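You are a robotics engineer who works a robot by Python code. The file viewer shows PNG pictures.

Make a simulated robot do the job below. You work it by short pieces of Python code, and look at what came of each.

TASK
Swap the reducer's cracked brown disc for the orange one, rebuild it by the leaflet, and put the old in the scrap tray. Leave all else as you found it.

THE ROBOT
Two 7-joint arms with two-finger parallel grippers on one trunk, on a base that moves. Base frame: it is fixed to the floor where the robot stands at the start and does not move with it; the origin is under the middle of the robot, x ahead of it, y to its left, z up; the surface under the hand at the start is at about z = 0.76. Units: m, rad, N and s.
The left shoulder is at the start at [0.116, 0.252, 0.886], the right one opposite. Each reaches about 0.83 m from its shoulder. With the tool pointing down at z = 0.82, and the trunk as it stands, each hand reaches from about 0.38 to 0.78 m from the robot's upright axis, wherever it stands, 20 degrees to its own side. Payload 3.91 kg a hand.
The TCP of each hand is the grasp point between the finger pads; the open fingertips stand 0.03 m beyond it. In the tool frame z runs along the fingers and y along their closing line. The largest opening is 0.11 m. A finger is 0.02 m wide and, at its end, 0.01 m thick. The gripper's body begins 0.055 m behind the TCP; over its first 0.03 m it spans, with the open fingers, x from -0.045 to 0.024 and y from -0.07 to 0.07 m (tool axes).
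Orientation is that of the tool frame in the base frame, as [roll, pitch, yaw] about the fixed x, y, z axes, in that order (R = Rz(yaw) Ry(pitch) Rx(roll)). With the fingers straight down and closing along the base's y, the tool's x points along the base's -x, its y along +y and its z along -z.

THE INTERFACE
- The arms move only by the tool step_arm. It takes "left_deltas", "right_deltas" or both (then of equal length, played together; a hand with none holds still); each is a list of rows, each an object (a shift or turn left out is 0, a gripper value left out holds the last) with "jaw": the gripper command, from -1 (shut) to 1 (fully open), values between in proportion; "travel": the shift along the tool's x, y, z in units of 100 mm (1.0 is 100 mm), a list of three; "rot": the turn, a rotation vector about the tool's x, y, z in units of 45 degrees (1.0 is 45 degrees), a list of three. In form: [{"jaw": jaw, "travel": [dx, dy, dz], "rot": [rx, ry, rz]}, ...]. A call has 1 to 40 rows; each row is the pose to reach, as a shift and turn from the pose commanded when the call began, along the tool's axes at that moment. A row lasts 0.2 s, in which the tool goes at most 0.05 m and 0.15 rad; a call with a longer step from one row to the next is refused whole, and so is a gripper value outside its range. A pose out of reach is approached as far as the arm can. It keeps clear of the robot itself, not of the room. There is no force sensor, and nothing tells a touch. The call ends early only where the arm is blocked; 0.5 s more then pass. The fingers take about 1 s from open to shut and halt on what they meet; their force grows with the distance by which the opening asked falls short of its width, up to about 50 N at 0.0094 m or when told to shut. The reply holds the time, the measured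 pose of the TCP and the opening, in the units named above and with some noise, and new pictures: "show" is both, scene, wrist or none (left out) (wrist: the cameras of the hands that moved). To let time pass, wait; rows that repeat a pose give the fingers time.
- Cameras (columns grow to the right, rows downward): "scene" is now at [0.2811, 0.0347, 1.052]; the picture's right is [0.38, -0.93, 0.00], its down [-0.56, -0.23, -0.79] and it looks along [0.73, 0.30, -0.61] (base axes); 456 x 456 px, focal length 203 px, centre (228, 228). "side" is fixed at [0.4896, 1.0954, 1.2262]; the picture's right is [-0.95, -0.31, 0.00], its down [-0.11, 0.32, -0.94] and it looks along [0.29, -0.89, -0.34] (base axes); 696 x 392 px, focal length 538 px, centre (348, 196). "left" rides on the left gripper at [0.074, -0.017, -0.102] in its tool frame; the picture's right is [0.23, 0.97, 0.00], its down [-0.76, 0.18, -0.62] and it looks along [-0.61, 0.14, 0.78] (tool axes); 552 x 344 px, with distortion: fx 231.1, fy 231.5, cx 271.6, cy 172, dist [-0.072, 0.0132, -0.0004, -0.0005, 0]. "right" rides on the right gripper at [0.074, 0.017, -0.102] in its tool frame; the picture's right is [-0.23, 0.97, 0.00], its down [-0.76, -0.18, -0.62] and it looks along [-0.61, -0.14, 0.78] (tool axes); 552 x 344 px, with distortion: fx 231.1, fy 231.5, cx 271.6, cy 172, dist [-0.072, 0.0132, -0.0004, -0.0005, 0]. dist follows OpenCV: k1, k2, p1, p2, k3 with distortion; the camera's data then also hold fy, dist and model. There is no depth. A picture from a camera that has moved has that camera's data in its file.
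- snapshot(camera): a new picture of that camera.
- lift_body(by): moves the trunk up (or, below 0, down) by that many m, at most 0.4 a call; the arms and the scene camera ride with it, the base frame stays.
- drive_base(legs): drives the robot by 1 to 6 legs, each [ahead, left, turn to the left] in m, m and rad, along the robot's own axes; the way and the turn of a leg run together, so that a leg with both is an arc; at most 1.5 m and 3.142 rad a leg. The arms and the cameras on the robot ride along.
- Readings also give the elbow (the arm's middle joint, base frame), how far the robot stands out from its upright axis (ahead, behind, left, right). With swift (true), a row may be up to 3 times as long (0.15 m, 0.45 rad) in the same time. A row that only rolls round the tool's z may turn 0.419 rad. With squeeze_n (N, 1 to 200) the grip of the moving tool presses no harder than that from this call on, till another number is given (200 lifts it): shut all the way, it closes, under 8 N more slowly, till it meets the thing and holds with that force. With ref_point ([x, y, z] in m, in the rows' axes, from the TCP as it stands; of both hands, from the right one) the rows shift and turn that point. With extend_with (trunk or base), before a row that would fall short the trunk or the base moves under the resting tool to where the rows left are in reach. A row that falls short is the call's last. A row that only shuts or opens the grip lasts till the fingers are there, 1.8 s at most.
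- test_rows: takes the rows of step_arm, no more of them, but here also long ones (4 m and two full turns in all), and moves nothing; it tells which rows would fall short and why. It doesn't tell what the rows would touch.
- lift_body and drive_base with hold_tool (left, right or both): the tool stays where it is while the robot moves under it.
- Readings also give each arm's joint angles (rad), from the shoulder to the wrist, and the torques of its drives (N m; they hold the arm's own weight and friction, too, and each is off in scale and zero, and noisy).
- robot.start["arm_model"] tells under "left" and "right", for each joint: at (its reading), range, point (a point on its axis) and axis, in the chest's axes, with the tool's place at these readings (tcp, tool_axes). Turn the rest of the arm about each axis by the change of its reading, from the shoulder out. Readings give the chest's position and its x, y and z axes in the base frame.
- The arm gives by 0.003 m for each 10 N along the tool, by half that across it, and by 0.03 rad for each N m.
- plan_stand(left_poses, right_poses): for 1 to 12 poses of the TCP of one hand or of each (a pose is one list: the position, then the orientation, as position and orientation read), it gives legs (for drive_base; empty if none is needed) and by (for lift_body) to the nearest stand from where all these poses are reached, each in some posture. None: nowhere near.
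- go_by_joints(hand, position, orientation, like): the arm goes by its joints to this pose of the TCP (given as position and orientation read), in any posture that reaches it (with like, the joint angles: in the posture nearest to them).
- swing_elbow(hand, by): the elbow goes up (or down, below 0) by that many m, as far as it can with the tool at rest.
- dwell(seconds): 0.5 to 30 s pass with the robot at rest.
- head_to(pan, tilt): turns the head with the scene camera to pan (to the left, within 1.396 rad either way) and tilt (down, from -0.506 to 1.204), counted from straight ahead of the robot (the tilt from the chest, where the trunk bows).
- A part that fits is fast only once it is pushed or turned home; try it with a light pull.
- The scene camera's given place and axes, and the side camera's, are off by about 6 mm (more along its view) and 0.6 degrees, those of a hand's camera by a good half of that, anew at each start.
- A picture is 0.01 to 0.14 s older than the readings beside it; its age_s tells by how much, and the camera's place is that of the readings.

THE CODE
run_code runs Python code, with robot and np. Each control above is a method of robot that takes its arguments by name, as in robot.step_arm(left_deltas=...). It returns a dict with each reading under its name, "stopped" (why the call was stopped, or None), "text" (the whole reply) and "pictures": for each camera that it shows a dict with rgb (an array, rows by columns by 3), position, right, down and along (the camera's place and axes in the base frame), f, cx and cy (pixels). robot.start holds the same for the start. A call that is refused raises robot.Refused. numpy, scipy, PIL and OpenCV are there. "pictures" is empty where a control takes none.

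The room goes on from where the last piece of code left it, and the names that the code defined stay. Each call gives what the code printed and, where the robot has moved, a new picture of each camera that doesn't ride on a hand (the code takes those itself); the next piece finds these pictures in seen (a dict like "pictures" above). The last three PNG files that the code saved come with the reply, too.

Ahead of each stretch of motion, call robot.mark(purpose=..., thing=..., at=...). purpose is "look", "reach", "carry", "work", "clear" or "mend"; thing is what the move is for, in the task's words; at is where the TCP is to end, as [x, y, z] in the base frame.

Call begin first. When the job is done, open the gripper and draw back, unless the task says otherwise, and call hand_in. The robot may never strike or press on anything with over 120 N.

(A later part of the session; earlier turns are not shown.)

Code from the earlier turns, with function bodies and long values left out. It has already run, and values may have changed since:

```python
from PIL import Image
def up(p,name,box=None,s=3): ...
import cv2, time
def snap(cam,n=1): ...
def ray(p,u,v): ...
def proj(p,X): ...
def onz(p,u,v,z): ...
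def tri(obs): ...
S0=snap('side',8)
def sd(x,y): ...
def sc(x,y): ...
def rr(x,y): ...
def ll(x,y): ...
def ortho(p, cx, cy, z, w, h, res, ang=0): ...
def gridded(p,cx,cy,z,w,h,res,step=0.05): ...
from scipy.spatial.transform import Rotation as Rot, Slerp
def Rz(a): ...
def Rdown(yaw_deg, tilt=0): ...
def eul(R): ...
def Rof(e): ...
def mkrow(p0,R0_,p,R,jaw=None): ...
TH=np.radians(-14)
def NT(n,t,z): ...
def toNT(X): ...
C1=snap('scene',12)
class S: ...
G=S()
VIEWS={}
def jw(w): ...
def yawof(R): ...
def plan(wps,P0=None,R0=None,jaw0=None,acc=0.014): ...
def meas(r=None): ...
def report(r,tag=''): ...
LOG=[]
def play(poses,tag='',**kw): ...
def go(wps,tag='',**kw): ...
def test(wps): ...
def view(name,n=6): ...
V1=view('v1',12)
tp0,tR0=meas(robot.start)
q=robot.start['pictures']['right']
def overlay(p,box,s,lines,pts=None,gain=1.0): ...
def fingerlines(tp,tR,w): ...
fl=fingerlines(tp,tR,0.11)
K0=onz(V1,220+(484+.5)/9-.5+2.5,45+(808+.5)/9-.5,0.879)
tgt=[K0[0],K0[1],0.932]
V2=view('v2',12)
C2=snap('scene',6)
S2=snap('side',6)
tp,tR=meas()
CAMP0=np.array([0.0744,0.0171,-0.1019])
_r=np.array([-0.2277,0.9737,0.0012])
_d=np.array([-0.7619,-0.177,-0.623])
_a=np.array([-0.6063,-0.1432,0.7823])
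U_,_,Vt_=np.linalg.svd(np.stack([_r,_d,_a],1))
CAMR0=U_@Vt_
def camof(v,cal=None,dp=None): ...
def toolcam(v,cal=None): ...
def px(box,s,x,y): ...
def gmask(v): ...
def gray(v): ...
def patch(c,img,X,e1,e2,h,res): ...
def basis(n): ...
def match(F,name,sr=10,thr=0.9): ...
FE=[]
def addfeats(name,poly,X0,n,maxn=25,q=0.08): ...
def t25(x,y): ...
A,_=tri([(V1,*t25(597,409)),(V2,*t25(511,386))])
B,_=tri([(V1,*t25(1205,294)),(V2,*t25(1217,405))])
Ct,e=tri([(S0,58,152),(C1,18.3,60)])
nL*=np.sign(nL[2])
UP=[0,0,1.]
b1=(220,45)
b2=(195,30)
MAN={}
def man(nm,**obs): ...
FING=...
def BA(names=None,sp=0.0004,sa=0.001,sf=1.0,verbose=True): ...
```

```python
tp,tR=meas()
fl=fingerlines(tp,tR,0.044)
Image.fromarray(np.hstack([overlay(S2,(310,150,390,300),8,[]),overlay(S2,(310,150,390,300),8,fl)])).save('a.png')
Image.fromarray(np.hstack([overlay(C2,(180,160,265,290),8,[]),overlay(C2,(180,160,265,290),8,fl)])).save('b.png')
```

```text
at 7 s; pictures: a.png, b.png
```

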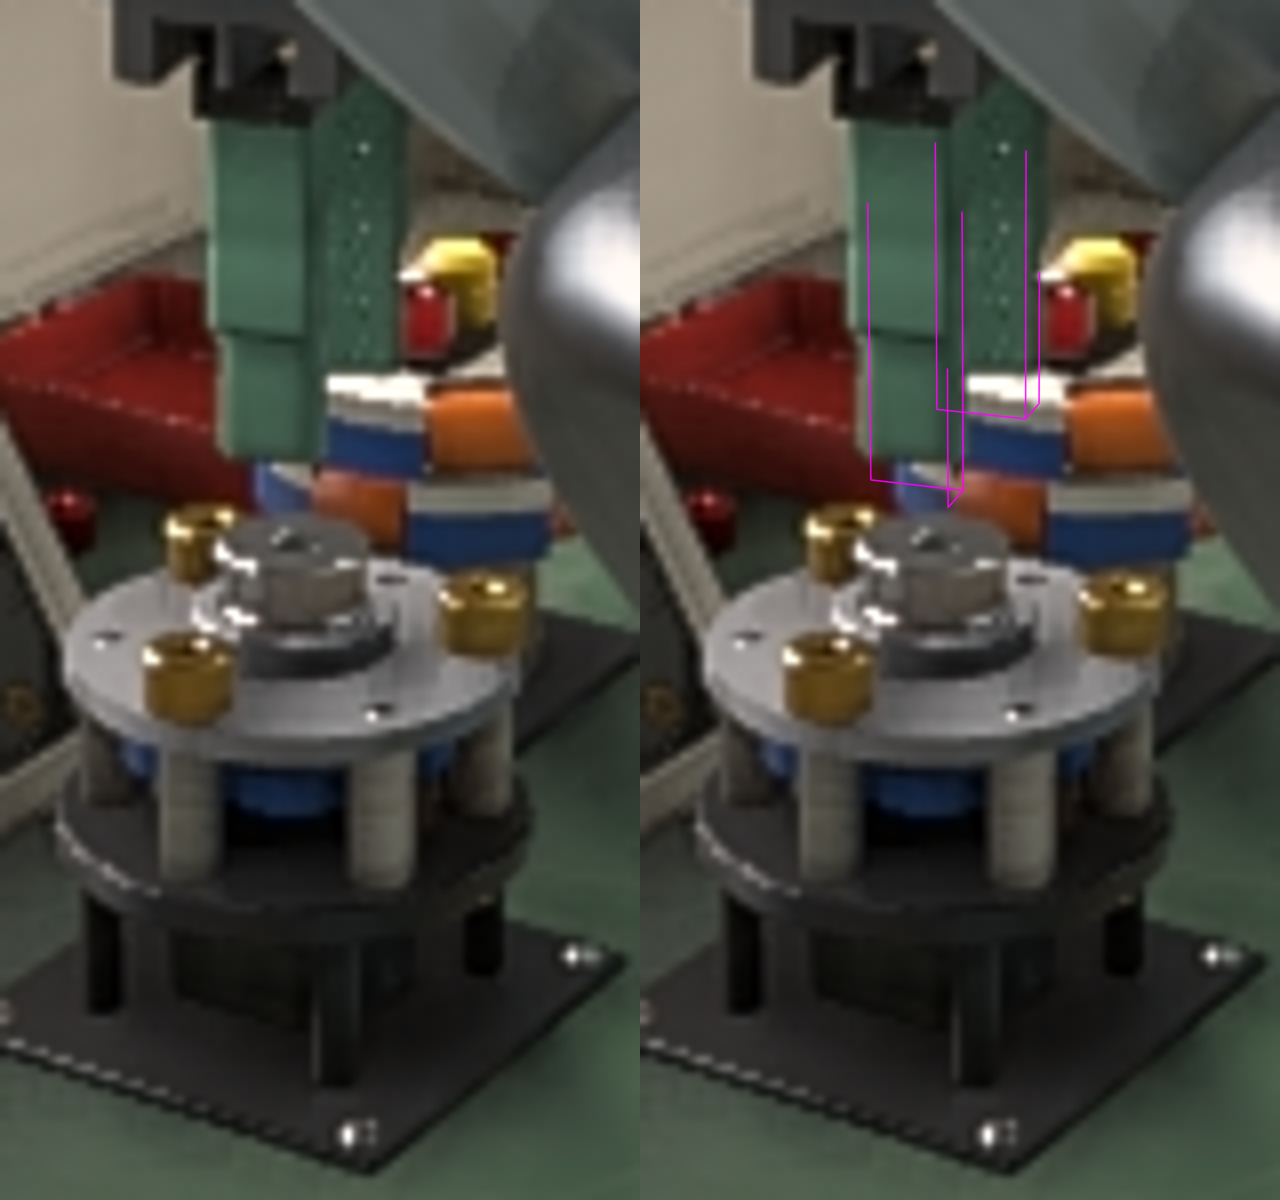

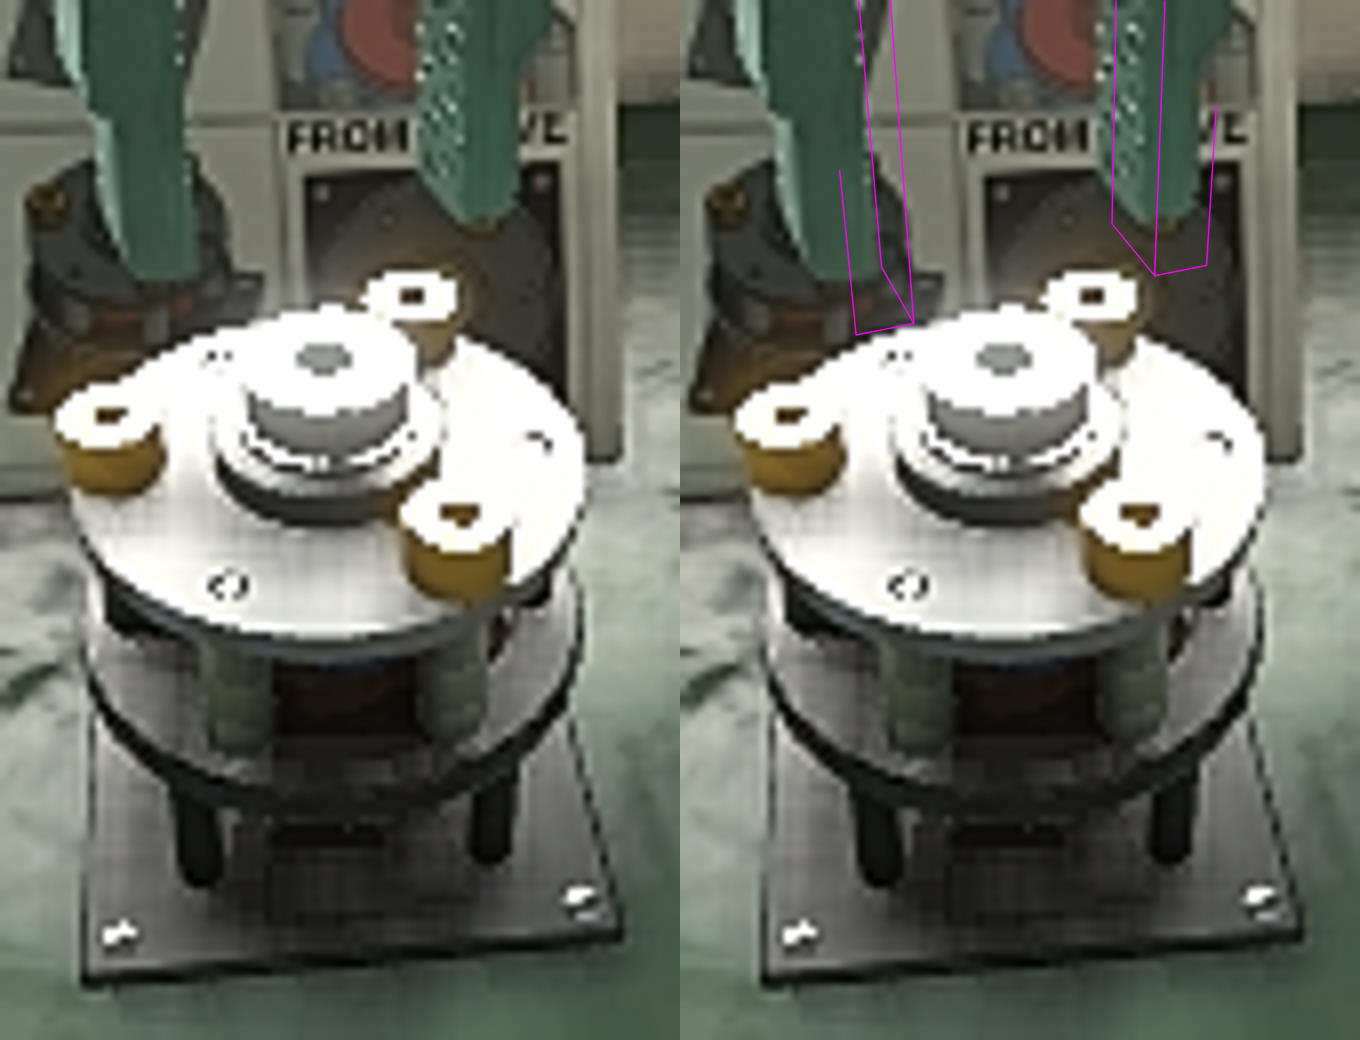

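```python
Sx=dict(S2); Sx['cx']=S2['cx']-1.0; Sx['cy']=S2['cy']-4.5
Cx=dict(C2); Cx['cx']=C2['cx']-3.2; Cx['cy']=C2['cy']-6.3
def s8(x,y): return (Sx,*px((310,150),8,x,y))
def c8(x,y): return (Cx,*px((180,160),8,x,y))
def h7(x,y): return (camof(V2),*px(b2,7,x,y))
for nm,o in dict(knob=[s8(290,541),c8(324,358),h7(511,656)],nutA=[s8(484,587),c8(458,512),h7(327,304)],nutB=[s8(188,651),c8(108,414)],nutC=[s8(208,519),c8(412,295),h7(348,870)],
   h1=[s8(381,708),c8(228,586),h7(703,287)],h2=[s8(392,579),c8(535,445),h7(187,567)],h3=[s8(108,636),c8(218,360),h7(653,821)],s1=[s8(580,956),c8(582,905),h7(210,43)],s2=[s8(358,1134),c8(120,938),h7(845,67)]).items():
    print(nm,tri(o),tri(o[:2])[0])
```

```text
knob (array([0.7557, 0.2871, 0.8706]), [array([-0.24,  0.3 ]), array([-0.03, -0.75]), array([-0.48, -1.44])]) [0.7548 0.2874 0.8707]
nutA (array([0.7167, 0.276 , 0.8603]), [array([-0.81,  0.44]), array([-0.3 , -1.04]), array([-1.89, -3.29])]) [0.7146 0.2765 0.8609]
nutB (array([0.7637, 0.3283, 0.8615]), [array([0.15, 0.2 ]), array([-0.01, -0.23])]) [0.7637 0.3283 0.8615]
nutC (array([0.7845, 0.258 , 0.8606]), [array([-0.23,  0.26]), array([-0.49, -0.7 ]), array([-1.31, -1.38])]) [0.7839 0.2573 0.8603]
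h1 (array([0.7272, 0.3154, 0.8471]), [array([-0.61,  0.76]), array([ 0.54, -1.66]), array([ 0.12, -3.27])]) [0.7247 0.317  0.8483]
h2 (array([0.7456, 0.247 , 0.8464]), [array([-0.55,  0.48]), array([-0.8 , -1.03]), array([-2.47, -2.47])]) [0.7441 0.2463 0.8463]
h3 (array([0.7939, 0.2976, 0.8477]), [array([-0.36,  0.23]), array([ 0.27, -0.82]), array([ 0.08, -1.63])]) [0.7925 0.2985 0.848 ]
s1 (array([0.6982, 0.2514, 0.7599]), [array([-0.06,  1.5 ]), array([-0.66, -2.64]), array([-1.9, -3.5])]) [0.6954 0.2525 0.7617]
s2 (array([0.7222, 0.3448, 0.7625]), [array([-0.37,  1.28]), array([ 0.72, -2.55]), array([ 0.5 , -3.64])]) [0.719  0.347  0.7648]
at 7 s; pictures: none, as the robot has not moved
```

```python
print(onz(camof(V2),*px(b2,7,511,656),0.870))
tgt=[0.7562,0.2878,0.892]
robot.mark(purpose='reach',thing='knob',at=tgt)
go([dict(p=[0.7562,0.2878,0.912],r=0.01,w=0.038,v=0.02),dict(p=tgt,v=0.012)],'at knob')
V3=view('v3',10); C3=snap('scene',4); S3=snap('side',4)
def track(names=None,sr=10,thr=0.9):
    for F in FE:
        for nm in (names or VIEWS):
            if nm!=F['ref']:
                o=match(F,nm,sr,thr)
                if o: F['obs'][nm]=o
                else: F['obs'].pop(nm,None)
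track(None,16);BA()
tp,tR=meas(); print(tR.T@(V3['position']-tp))
up(V3,'a.png',(185,15,365,200),6)
Image.fromarray(np.hstack([overlay(S3,(310,170,390,300),8,[]),overlay(C3,(180,160,265,290),8,[])])).save('b.png')
```

```text
[0.7573 0.2871 0.87  ]
at knob t=8.6 p [0.7562 0.288  0.8916] yaw 0.03 err mm [ 0.   0.2 -0.4] tool [-0.   0.2] mrad [-1.6  3.   0.6] open 37.5 
cal mm/mrad [-1.86  0.69  1.87 -1.48  0.76 -4.45] sd [0.6  0.65 0.74 3.71 3.31 3.91] med px 0.03 nobs 178
finger res [-0.7  0.1  0.5  0.6 -0.2 -0.5  0.3 -0.9  0.2 -0.4 -1.   1.3  0.9 -0.3]
v1 67 [ 0.15 -0.22  0.02  0.07 -0.44  0.  ]
v2 68 [-0.37  0.58  0.22 -0.32  0.45 -0.14]
v3 43 [ 0.23 -0.36 -0.25  0.24 -0.03  0.1 ]
[ 0.0737  0.0167 -0.1015]
at 9 s; pictures: scene, side, a.png, b.png
```

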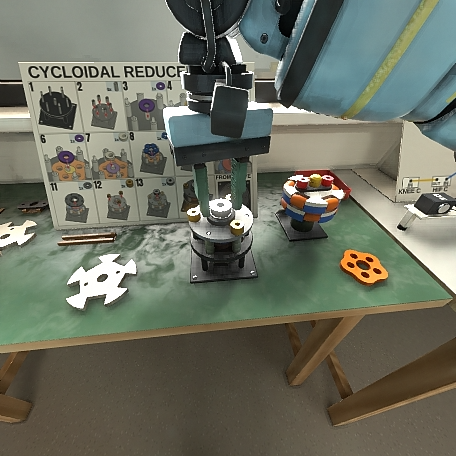

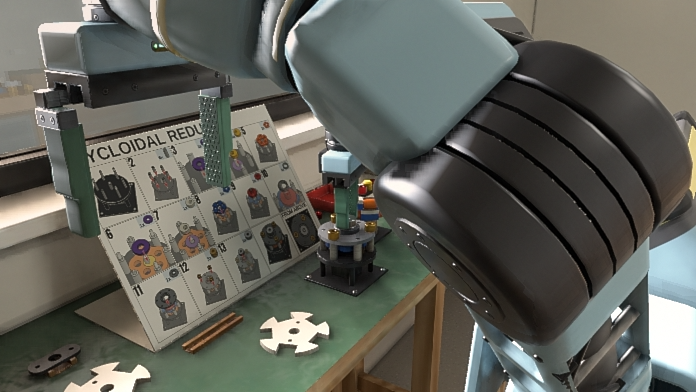

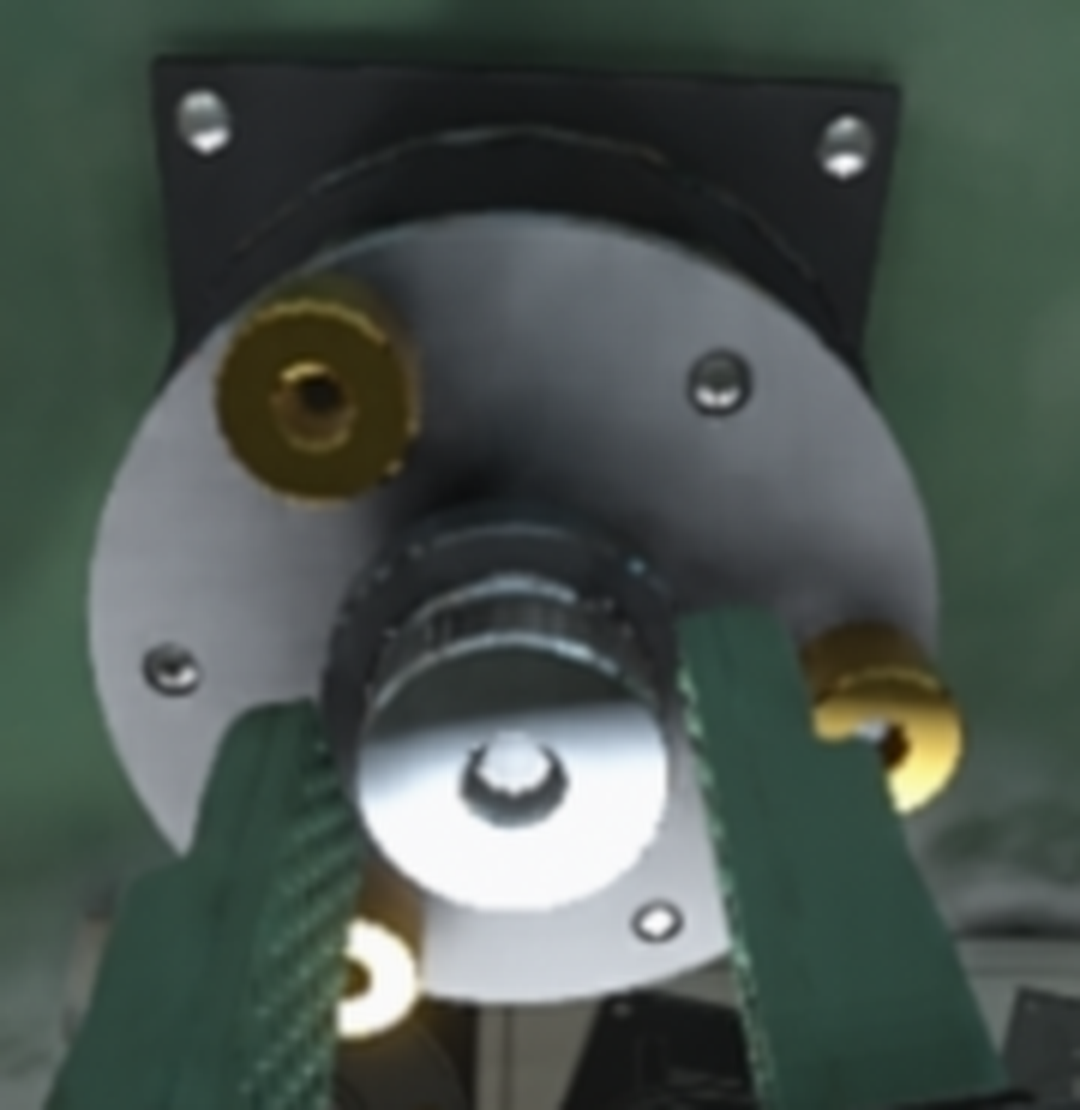

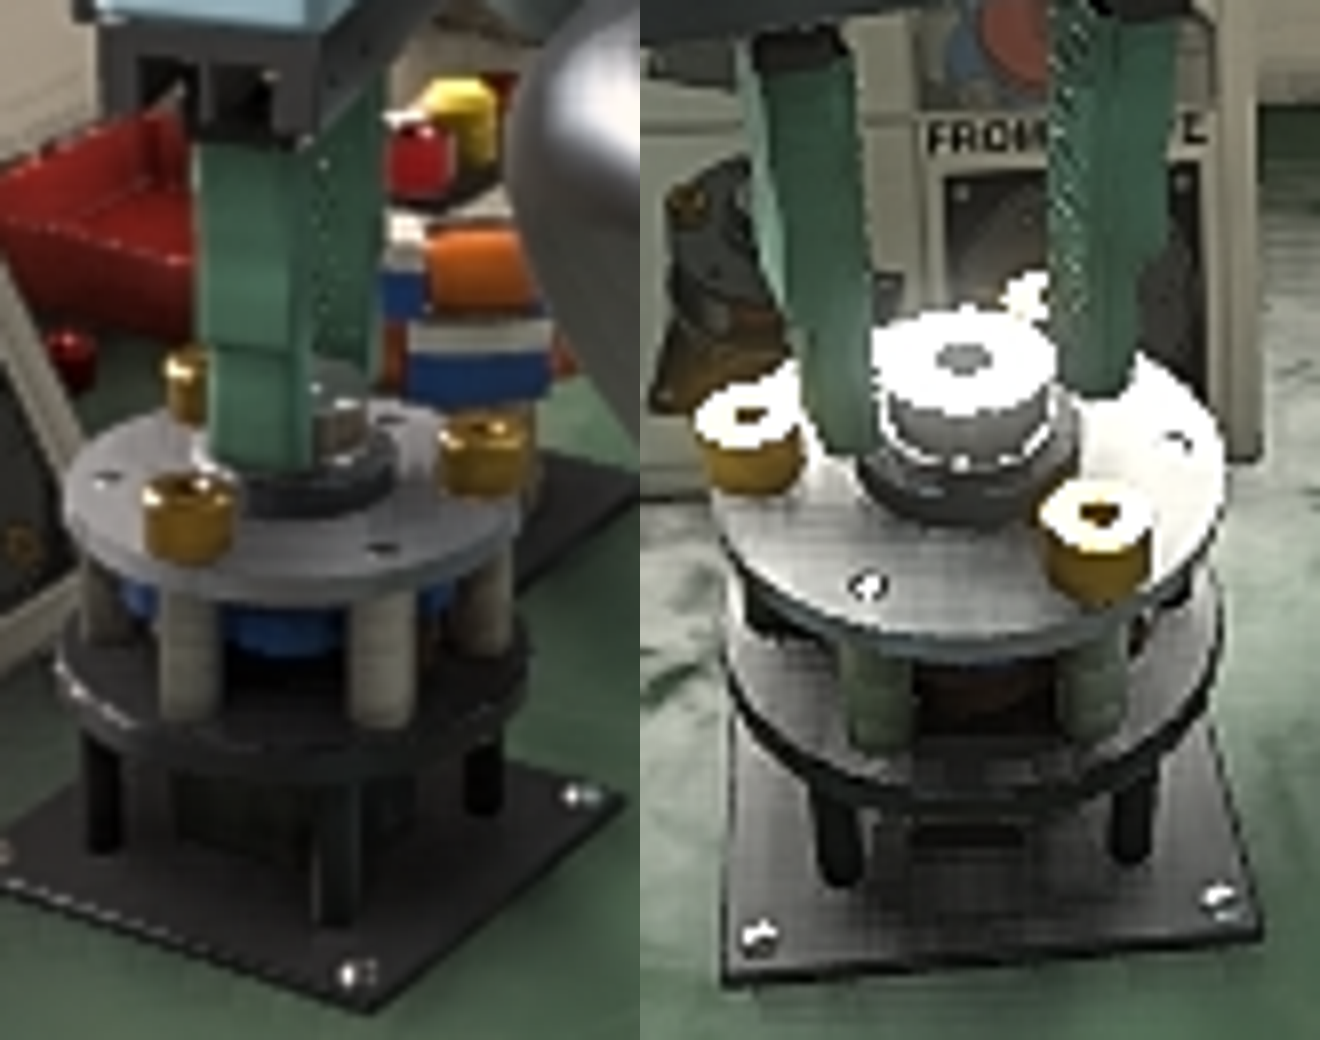

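```python
b3=(185,15)
for k,xy in dict(s1=(204,122),s2=(846,146),h1=(719,384),h2=(172,669),h3=(657,921),knob=(514,781),nutA=(314,406)).items(): man(k,v3=px(b3,6,*xy))
FING+= [((.0095,-.019,.0295),px(b3,6,314,694)),((.0095,.019,.0295),px(b3,6,676,613))]
BA()
for k,F in MAN.items(): print(k,F['X'],[np.round(proj(camof(VIEWS[n]),F['X'])[0]-o,1) for n,o in F['obs'].items()])
print(np.array([F['X'] for F in FE[:45] if len(F['obs'])>2]))
def circ(c,r,n=60): a=np.linspace(0,2*np.pi,n); return np.array(c)+r*np.stack([np.cos(a),np.sin(a),0*a],1)
K=MAN['knob']['X']
Image.fromarray(overlay(camof(V3),(185,15,365,200),6,[circ(K,.015),circ(K-[0,0,.012],.015),circ([K[0],K[1],.848],.05),circ([K[0],K[1],.848],.041),circ(MAN['nutA']['X'],.009),circ([K[0],K[1],.855],.019)])).save('a.png')
```

```text
cal mm/mrad [-2.03  0.34  1.85 -3.5   1.09 -4.57] sd [0.57 0.6  0.72 3.47 3.28 3.83] med px 0.03 nobs 185
finger res [-0.8 -0.   0.5  0.6 -0.1 -0.8  0.4 -1.2  0.2 -0.5 -0.9  1.1  1.  -0.4
  0.1  0.1 -0.3  1. ]
v1 67 [ 0.09 -0.22  0.   -0.11 -0.58 -0.06]
v2 68 [-0.38  0.62  0.21 -0.39  0.2  -0.23]
v3 50 [ 0.29 -0.4  -0.21  0.5   0.41  0.24]
s1 [0.7012 0.2537 0.7631] [array([-0., -0.]), array([0., 0.]), array([-0., -0.])]
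s2 [0.7251 0.3447 0.7635] [array([-0.1, -0.1]), array([-0. ,  0.1]), array([ 0.1, -0. ])]
h1 [0.7297 0.3155 0.8461] [array([-0.2, -0.3]), array([-0. ,  0.1]), array([0.1, 0. ])]
h2 [0.7496 0.2472 0.8417] [array([ 0.1, -0.4]), array([-0.1, -0. ]), array([0. , 0.2])]
h3 [0.7973 0.2977 0.845 ] [array([-0., -0.]), array([0.1, 0. ]), array([-0.1,  0. ])]
knob [0.7574 0.2875 0.8693] [array([0.1, 0.3]), array([ 0.1, -0.1]), array([-0.1, -0. ])]
nutA [0.7192 0.277  0.8591] [array([-0.1, -0.1]), array([ 0.2, -0.1]), array([-0.1,  0.1])]
nutC [0.7875 0.2585 0.8583] [array([0., 0.]), array([-0., -0.])]
[[0.7792 0.4601 0.7642]
 [0.7711 0.5063 0.7639]
 [0.742  0.4775 0.7627]
 [0.8069 0.4675 0.7645]
 [0.7494 0.4583 0.7641]
 [0.7809 0.5184 0.764 ]
 [0.7682 0.4345 0.7643]
 [0.7979 0.4391 0.7638]
 [0.8002 0.5094 0.7643]
 [0.8102 0.5181 0.7643]
 [0.7408 0.4486 0.7629]
 [0.8192 0.4607 0.7651]
 [0.7439 0.4999 0.7635]
 [0.8234 0.4913 0.764 ]
 [0.7707 0.4481 0.7638]
 [0.8112 0.4888 0.7638]
 [0.792  0.4521 0.7634]
 [0.7537 0.5286 0.7641]
 [0.7784 0.4785 0.7638]
 [0.7836 0.5326 0.7639]
 [0.7721 0.4888 0.7641]
 [0.758  0.5142 0.7641]
 [0.6726 0.07   0.7628]
 [0.6587 0.0897 0.7623]
 [0.6617 0.0752 0.7629]
 [0.9383 0.6201 0.7648]
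 [0.9714 0.6251 0.7646]
 [0.9888 0.6441 0.7651]
 [0.9731 0.5578 0.8317]]
at 9 s; pictures: a.png
```

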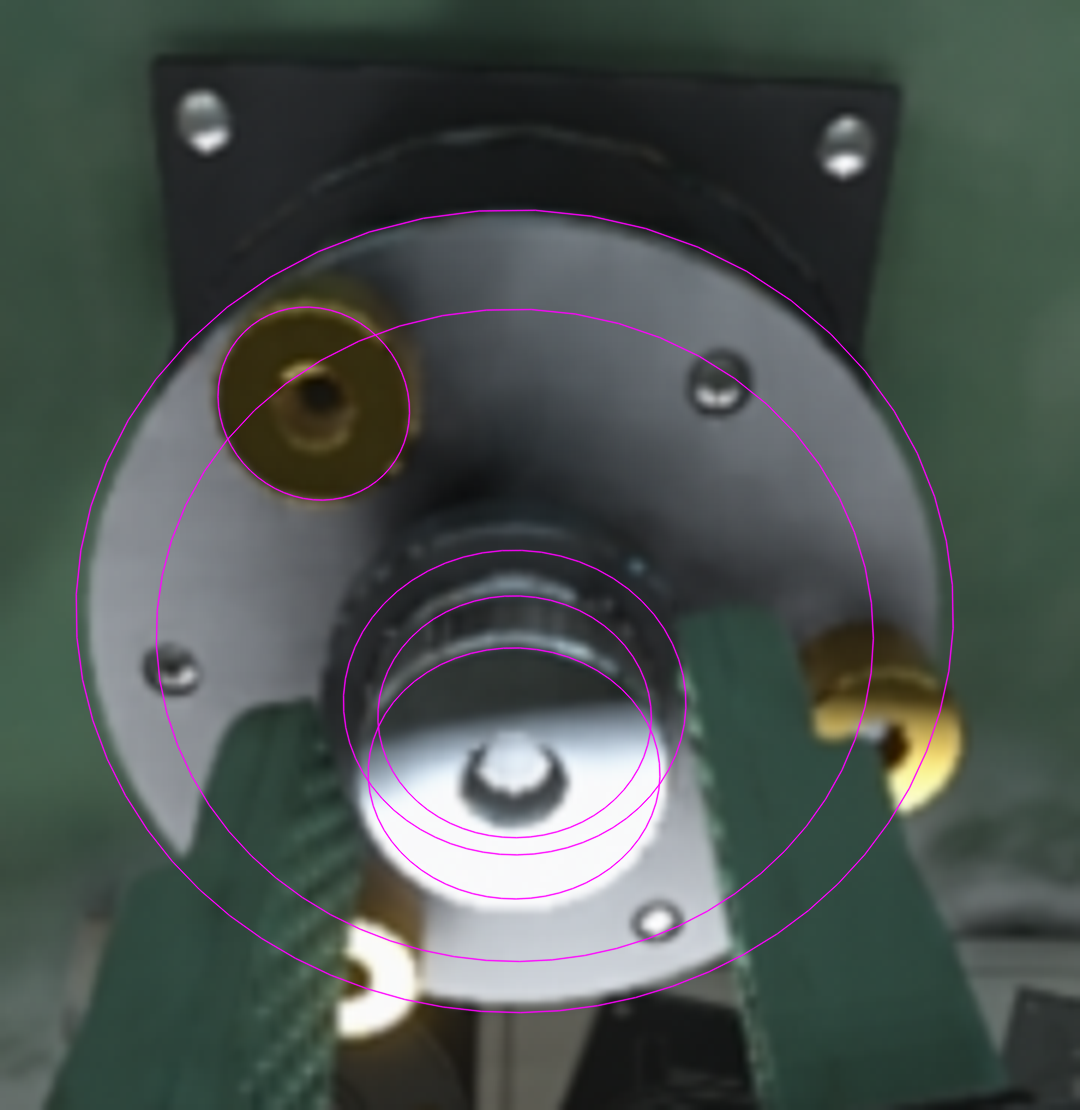

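```python
def grip(sq=None,w=0.0,tag='grip'):
    kw={} if sq is None else dict(squeeze_n=sq)
    return play([(G.P.copy(),G.R.copy(),jw(w))],tag,**kw)
def torq(): return np.array(G.last['right_joint torques'])
PARTS={}
robot.mark(purpose='reach',thing='knob',at=[0.7573,0.2877,0.890])
go([dict(p=[0.7573,0.2877,0.890],v=0.01)],'adj'); print(torq())
grip(50); print(torq())
PARTS['knob']=dict(cmd=(G.P.copy(),G.R.copy()),meas=meas(),w=G.last['right_opening'])
v=view('knob_g',8)
robot.mark(purpose='work',thing='knob',at=[0.7573,0.2877,0.897])
go([dict(p=G.P+[0,0,0.007],v=0.003)],'pull'); print(torq())
v2=view('knob_p',8)
Image.fromarray(np.hstack([overlay(v,(200,40,350,200),4.5,[]),overlay(v2,(200,40,350,200),4.5,[])])).save('a.png')
```

```text
adj t=9.2 p [0.7575 0.2884 0.8892] yaw 0.15 err mm [ 0.2  0.7 -0.8] tool [-0.2  0.7] mrad [0.6 5.  2.6] open 37.5 
[20.2   0.31  8.29  1.04  0.08  0.41  0.17]
grip t=9.8 p [0.7574 0.2884 0.8892] yaw 0.15 err mm [ 0.1  0.7 -0.8] tool [-0.1  0.7] mrad [0.6 5.  2.6] open 29.9 
[20.63 -0.05  8.13  0.2   0.06  0.43  0.06]
pull t=10.9 p [0.7567 0.2903 0.8972] yaw 0.15 err mm [-0.6  2.6  0.2] tool [0.6 2.6] mrad [0.6 3.  2.6] open 29.9 
[20.73 -0.22  7.5   0.13  0.15  0.48  0.1 ]
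at 11 s; pictures: scene, side, a.png
```

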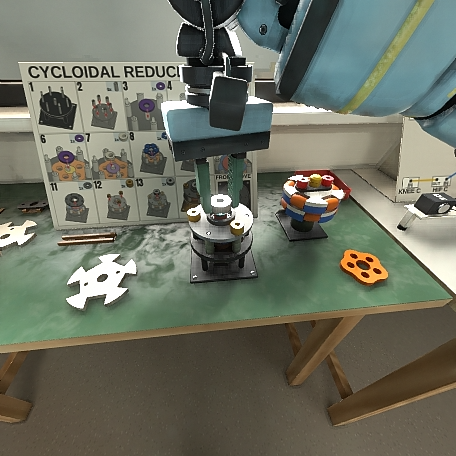

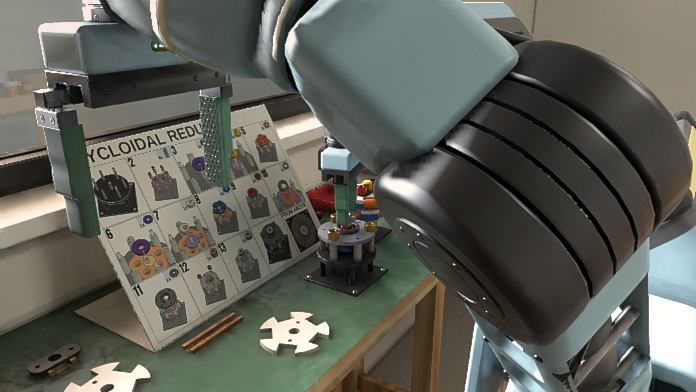

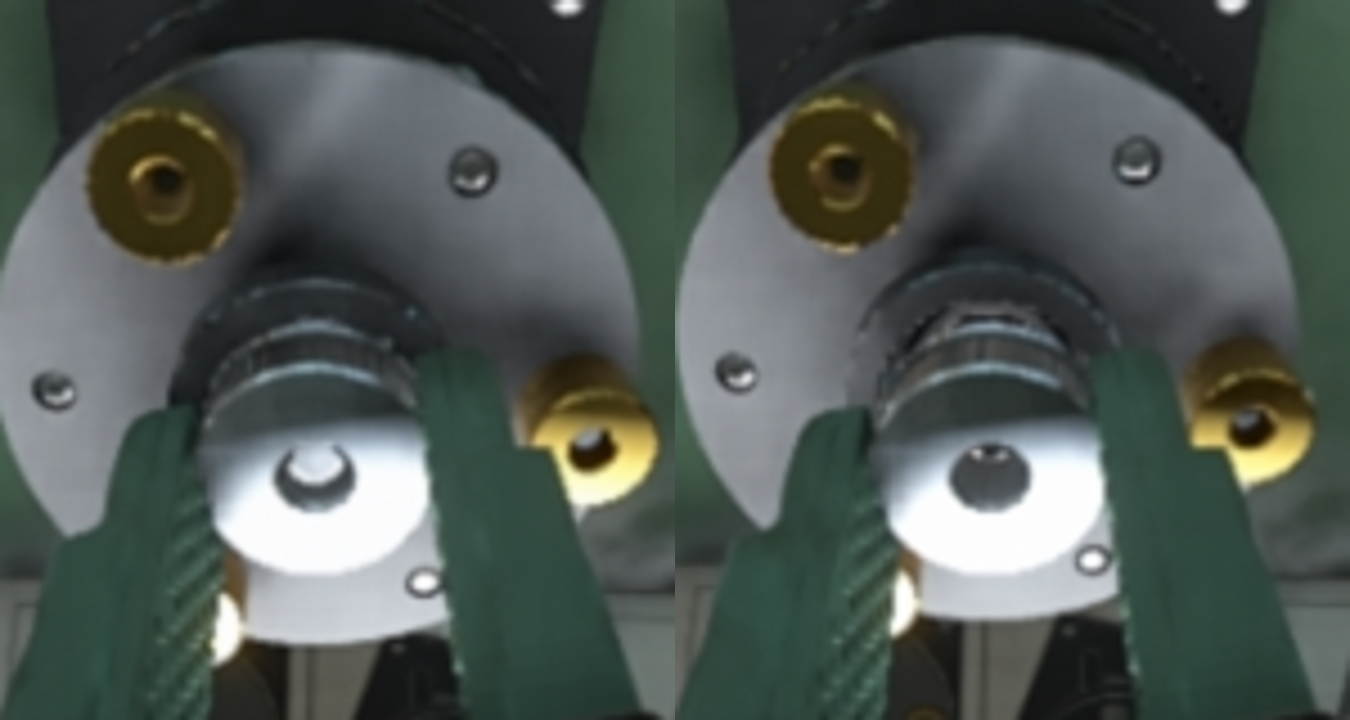

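```python
for n in('knob_g','knob_p'): VIEWS[n]['held']=(0.018,0.018,0.036)
track(['knob_g','knob_p'],14)
man('s1',**{});BA(sp=0.001,sa=0.002)
for n,v in VIEWS.items():
    c=camof(v); pc=v['position']-v['tR']@CAMP0
    print(n,'true-cmd',np.round((c['tp2']-v['cmd'][0])*1000,2),'true-meas',np.round(v['dp'][:3]*1000,2),'true-campos',np.round((c['tp2']-pc)*1000,2),'rot-cmd',np.round(Rot.from_matrix(c['tR2']@v['cmd'][1].T).as_rotvec()*1000,1),'rot-meas',np.round(v['dp'][3:]*1000,1))
for l in LOG: print(l[0],l[3]['right_joint angles'],l[3]['chest position'],l[3]['right_orientation'],l[3]['robot x, y, heading'])
```

```text
cal mm/mrad [-1.98  0.34  1.77 -3.03  1.23 -5.44] sd [0.7  0.74 0.77 4.31 4.56 4.09] med px 0.02 nobs 273
finger res [-0.7 -0.1  0.5  0.5 -0.1 -0.7  0.4 -1.1  0.3 -0.6 -0.9  1.1  1.  -0.4
  0.2  0.1 -0.3  1.1]
v1 68 [ 0.05  0.1  -0.21  0.02 -0.91  0.44]
v2 68 [-0.59  1.27  0.38 -0.46  0.02  0.13]
v3 50 [0.16 0.16 0.1  1.08 0.84 0.69]
knob_g 43 [ 0.16 -0.21 -0.01 -0.05 -0.62 -0.64]
knob_p 44 [ 0.22 -1.32 -0.26 -0.35  0.77 -0.58]
v1 true-cmd [ 0.1   0.3  -0.11] true-meas [ 0.05  0.1  -0.21] true-campos [-0.14  0.33  0.27] rot-cmd [ 0.7 -0.   0.4] rot-meas [ 0.  -0.9  0.4]
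v2 true-cmd [-0.3   0.46  0.58] true-meas [-0.59  1.27  0.38] true-campos [-0.02 -0.08 -0.04] rot-cmd [0.1 5.  2.7] rot-meas [-0.5  0.   0.1]
v3 true-cmd [ 0.16  0.36 -0.3 ] true-meas [0.16 0.16 0.1 ] true-campos [-0.55  0.58  0.49] rot-cmd [-0.5  3.8  1.3] rot-meas [1.1 0.8 0.7]
knob_g true-cmd [ 0.26  0.49 -0.81] true-meas [ 0.16 -0.21 -0.01] true-campos [0.52 0.13 0.67] rot-cmd [0.5 4.4 2. ] rot-meas [-0.  -0.6 -0.6]
knob_p true-cmd [-0.38  1.28 -0.06] true-meas [ 0.22 -1.32 -0.26] true-campos [-0.22  0.83  1.47] rot-cmd [0.2 3.8 2. ] rot-meas [-0.3  0.8 -0.6]
hover knob [2.653, 0.197, -1.337, 1.382, -1.265, 1.923, -2.122] [0.3379, 0.4266, 0.9008] [3.141, -0.005, -3.139] [0.2408, 0.4527, -0.261]
at knob [2.583, 0.225, -1.365, 1.452, -1.316, 1.866, -2.108] [0.3378, 0.4265, 0.9008] [-3.14, -0.003, -3.141] [0.2408, 0.4527, -0.261]
adj [2.58, 0.225, -1.367, 1.452, -1.319, 1.862, -2.112] [0.3379, 0.4265, 0.9008] [3.141, -0.005, -3.139] [0.2408, 0.4527, -0.261]
grip [2.58, 0.225, -1.367, 1.452, -1.319, 1.862, -2.112] [0.3378, 0.4265, 0.9008] [3.141, -0.005, -3.139] [0.2408, 0.4527, -0.261]
pull [2.59, 0.218, -1.358, 1.438, -1.311, 1.874, -2.114] [0.3378, 0.4265, 0.9008] [3.141, -0.003, -3.139] [0.2408, 0.4527, -0.261]
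at 11 s; pictures: none, as the robot has not moved
```

```python
AM=robot.start['arm_model']['right']
def FK(r):
    q=np.array(r['right_joint angles']);R=np.eye(3);t=np.zeros(3);ax=[];pt=[]
    for i in range(7):
        a=np.array(AM['axis'][i]);a=a/np.linalg.norm(a);p=np.array(AM['point'][i]);Ri=Rot.from_rotvec(a*(q[i]-AM['at'][i])).as_matrix()
        ax.append(R@a);pt.append(R@p+t)
        t=t+R@(p-Ri@p);R=R@Ri
    C=np.array(r['chest axes']).T;c=np.array(r['chest position'])
    P=R@np.array(AM['tcp'])+t
    Jv=np.array([C@np.cross(ax[i],P-pt[i]) for i in range(7)]).T;Jw=C@np.array(ax).T
    return c+C@P, C@R@np.array(AM['tool_axes']).T, np.vstack([Jv,Jw])
for l,n in zip(LOG,['v2','v3',None,'knob_g','knob_p']):
    if n: print(n,np.round((FK(l[3])[0]-camof(VIEWS[n])['tp2'])*1000,2))
# table edge and plate corners
c1,c2,c3=camof(V1),camof(V2),camof(V3)
print('plate corners',tri([(c1,*px(b1,9,70,253)),(c3,*px(b3,6,152,58))]),tri([(c1,*px(b1,9,753,80)),(c3,*px(b3,6,901,88))]))
addfeats('v2',np.array([[820,0],[980,0],[980,370],[820,370]])/2.5,[0,0,.758],UP,12,0.05)
addfeats('v2',np.array([[230,0],[520,0],[520,230],[230,230]])/2.5,[0,0,.758],UP,12,0.05)
for F in FE[-24:]: F['h']=30
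track(None,10); BA(sp=0.0007,sa=0.0015)
print(np.array([list(F['X'])+[len(F['obs'])] for F in FE[-24:] if len(F['obs'])>2]))
def gridNT(p,n0,t0,z,w,h,res,step=0.05):
    c=NT(n0,t0,0);im=np.ascontiguousarray(ortho(p,c[0],c[1],z,w,h,res,TH)); H,W=im.shape[:2]
    for x in np.arange(np.ceil((n0-h/2)/step)*step,n0+h/2,step):
        v=int(round(H/2-(x-n0)/res)); cv2.line(im,(0,v),(W,v),(0,255,255),1); cv2.putText(im,'%.2f'%x,(2,v-2),0,.45,(255,255,0),1)
    for y in np.arange(np.ceil((t0-w/2)/step)*step,t0+w/2,step):
        u=int(round(W/2-(y-t0)/res)); cv2.line(im,(u,0),(u,H),(0,255,255),1); cv2.putText(im,'%.2f'%y,(u+2,12),0,.45,(255,255,0),1)
    return im
Image.fromarray(gridNT(camof(V1),0.16,0.32,0.758,0.72,0.42,0.0005)).save('a.png')
print(toNT(MAN['knob']['X']))
```

```text
v2 [-1.35  0.69 -1.15]
v3 [-1.44  0.81 -1.14]
knob_g [-1.71  0.91 -0.53]
knob_p [-1.64  1.43 -0.8 ]
plate corners (array([0.6915, 0.2499, 0.7631]), [array([-0.13,  0.03]), array([0.23, 0.02])]) (array([0.7193, 0.3547, 0.7589]), [array([0.09, 0.09]), array([-0.09, -0.17])])
cal mm/mrad [-2.03  0.14  1.7  -4.3   1.76 -5.82] sd [0.65 0.68 0.75 3.92 4.   3.99] med px 0.03 nobs 305
finger res [-0.8 -0.1  0.5  0.6 -0.1 -0.7  0.3 -1.1  0.3 -0.6 -0.9  1.1  1.  -0.4
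  0.2  0.1 -0.3  1.1]
v1 72 [ 0.11  0.01 -0.15  0.09 -0.58  0.47]
v2 77 [-0.56  1.26  0.38 -0.39  0.08  0.11]
v3 58 [0.14 0.24 0.09 0.86 0.68 0.67]
knob_g 47 [ 0.12 -0.25 -0.02  0.09 -0.66 -0.61]
knob_p 51 [ 0.19 -1.27 -0.31 -0.42  0.55 -0.61]
[[0.7681 0.4225 0.7665 5.    ]
 [0.7384 0.4185 0.7535 4.    ]
 [0.7507 0.4233 0.7654 5.    ]
 [0.6776 0.117  0.7662 4.    ]
 [0.6953 0.0967 0.7587 5.    ]]
[0.1253 0.3397 0.8705]
at 11 s; pictures: a.png
```

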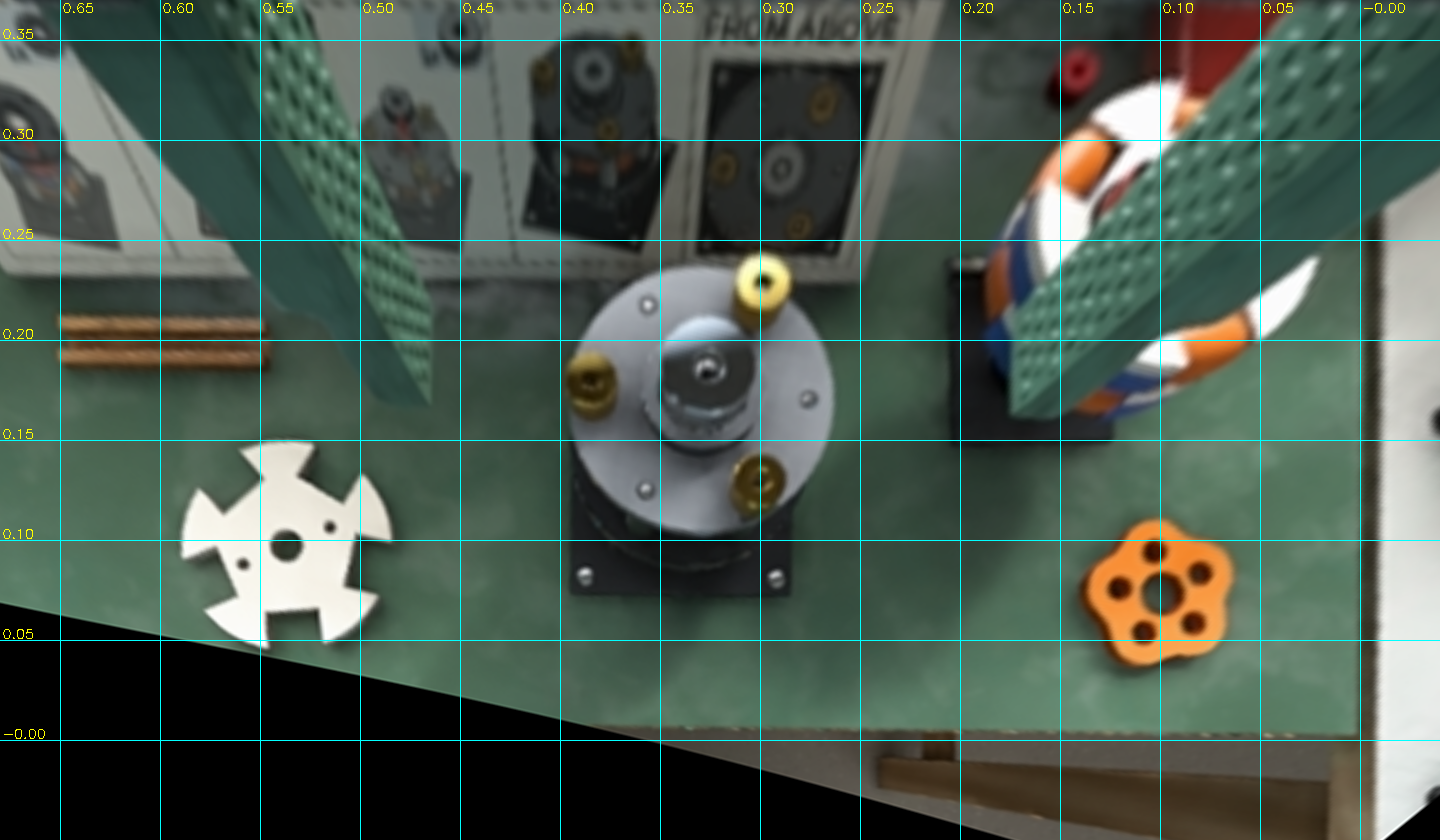

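```python
PL=dict(knob=NT(0.030,0.395,0),nutA=NT(0.027,0.265,0),nutC=NT(0.027,0.305,0),nutB=NT(0.027,0.345,0))
def at(p,z): return np.array([p[0],p[1],z])
def L(p): return [float(round(x,4)) for x in p]
ps=[(NT(0.027,t,z),-14) for t in(0.265,0.395,0.545) for z in(0.91,0.787)]+[(NT(.165,.445,.9),-104),(NT(.165,.445,.787),-104)]
print(robot.test_rows(right_deltas=[mkrow(G.P,G.R,p,Rdown(y)) for p,y in ps])['text'])
w=[dict(p=at(G.P,0.915),v=0.012,r=0.008),dict(p=at(PL['knob'],0.915),yaw=-14,r=0.02,v=0.035),dict(p=at(PL['knob'],0.815),v=0.03)]
test(w)
robot.mark(purpose='carry',thing='knob',at=L(at(PL['knob'],0.79)))
go(w,'knob over table')
v=view('v4',10); v['held']=(0.018,0.018,0.036)
track(['v4'],20);BA(sp=0.0007,sa=0.0015)
C4=snap('scene',4);S4=snap('side',4)
up(v,'a.png',None,2.5); up(S4,'b.png',(290,190,420,330),8);up(C4,'c.png',(150,200,280,340),8)
```

```text
right hand would fall short: row 5, 6, 7 (row 5: the arm would meet the robot's body; short by 0.055 m and 0.0 rad; another posture of the arm reaches the last pose; with extend_with the robot looks for a place from which the rows are in reach)
10 every row is in reach
knob over table t=13.5 p [0.6776 0.3622 0.8154] yaw -13.84 err mm [-0.1 -2.8  0.4] tool [-0.6 -2.7] mrad [-1.8  3.5  2.8] open 29.9 
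cal mm/mrad [-2.51  0.18  1.41 -3.8   5.68 -6.42] sd [0.56 0.63 0.72 3.31 3.06 3.69] med px 0.03 nobs 329
finger res [-0.7 -0.2  0.4  0.5 -0.2 -0.6  0.3 -1.   0.3 -0.6 -0.9  1.1  1.  -0.4
  0.2  0.  -0.3  1.1]
v1 73 [ 0.41 -0.21 -0.17 -0.3  -0.97  0.78]
v2 77 [-0.54  1.24  0.32 -0.47 -0.03 -0.22]
v3 58 [0.02 0.23 0.15 0.33 0.92 0.27]
knob_g 47 [-0.01 -0.26  0.05 -0.49 -0.41 -1.04]
knob_p 51 [ 0.08 -1.27 -0.26 -0.91  0.74 -1.02]
v4 23 [ 0.05  0.26 -0.09  1.9  -0.28  1.36]
at 14 s; pictures: scene, side, a.png, b.png, c.png
```

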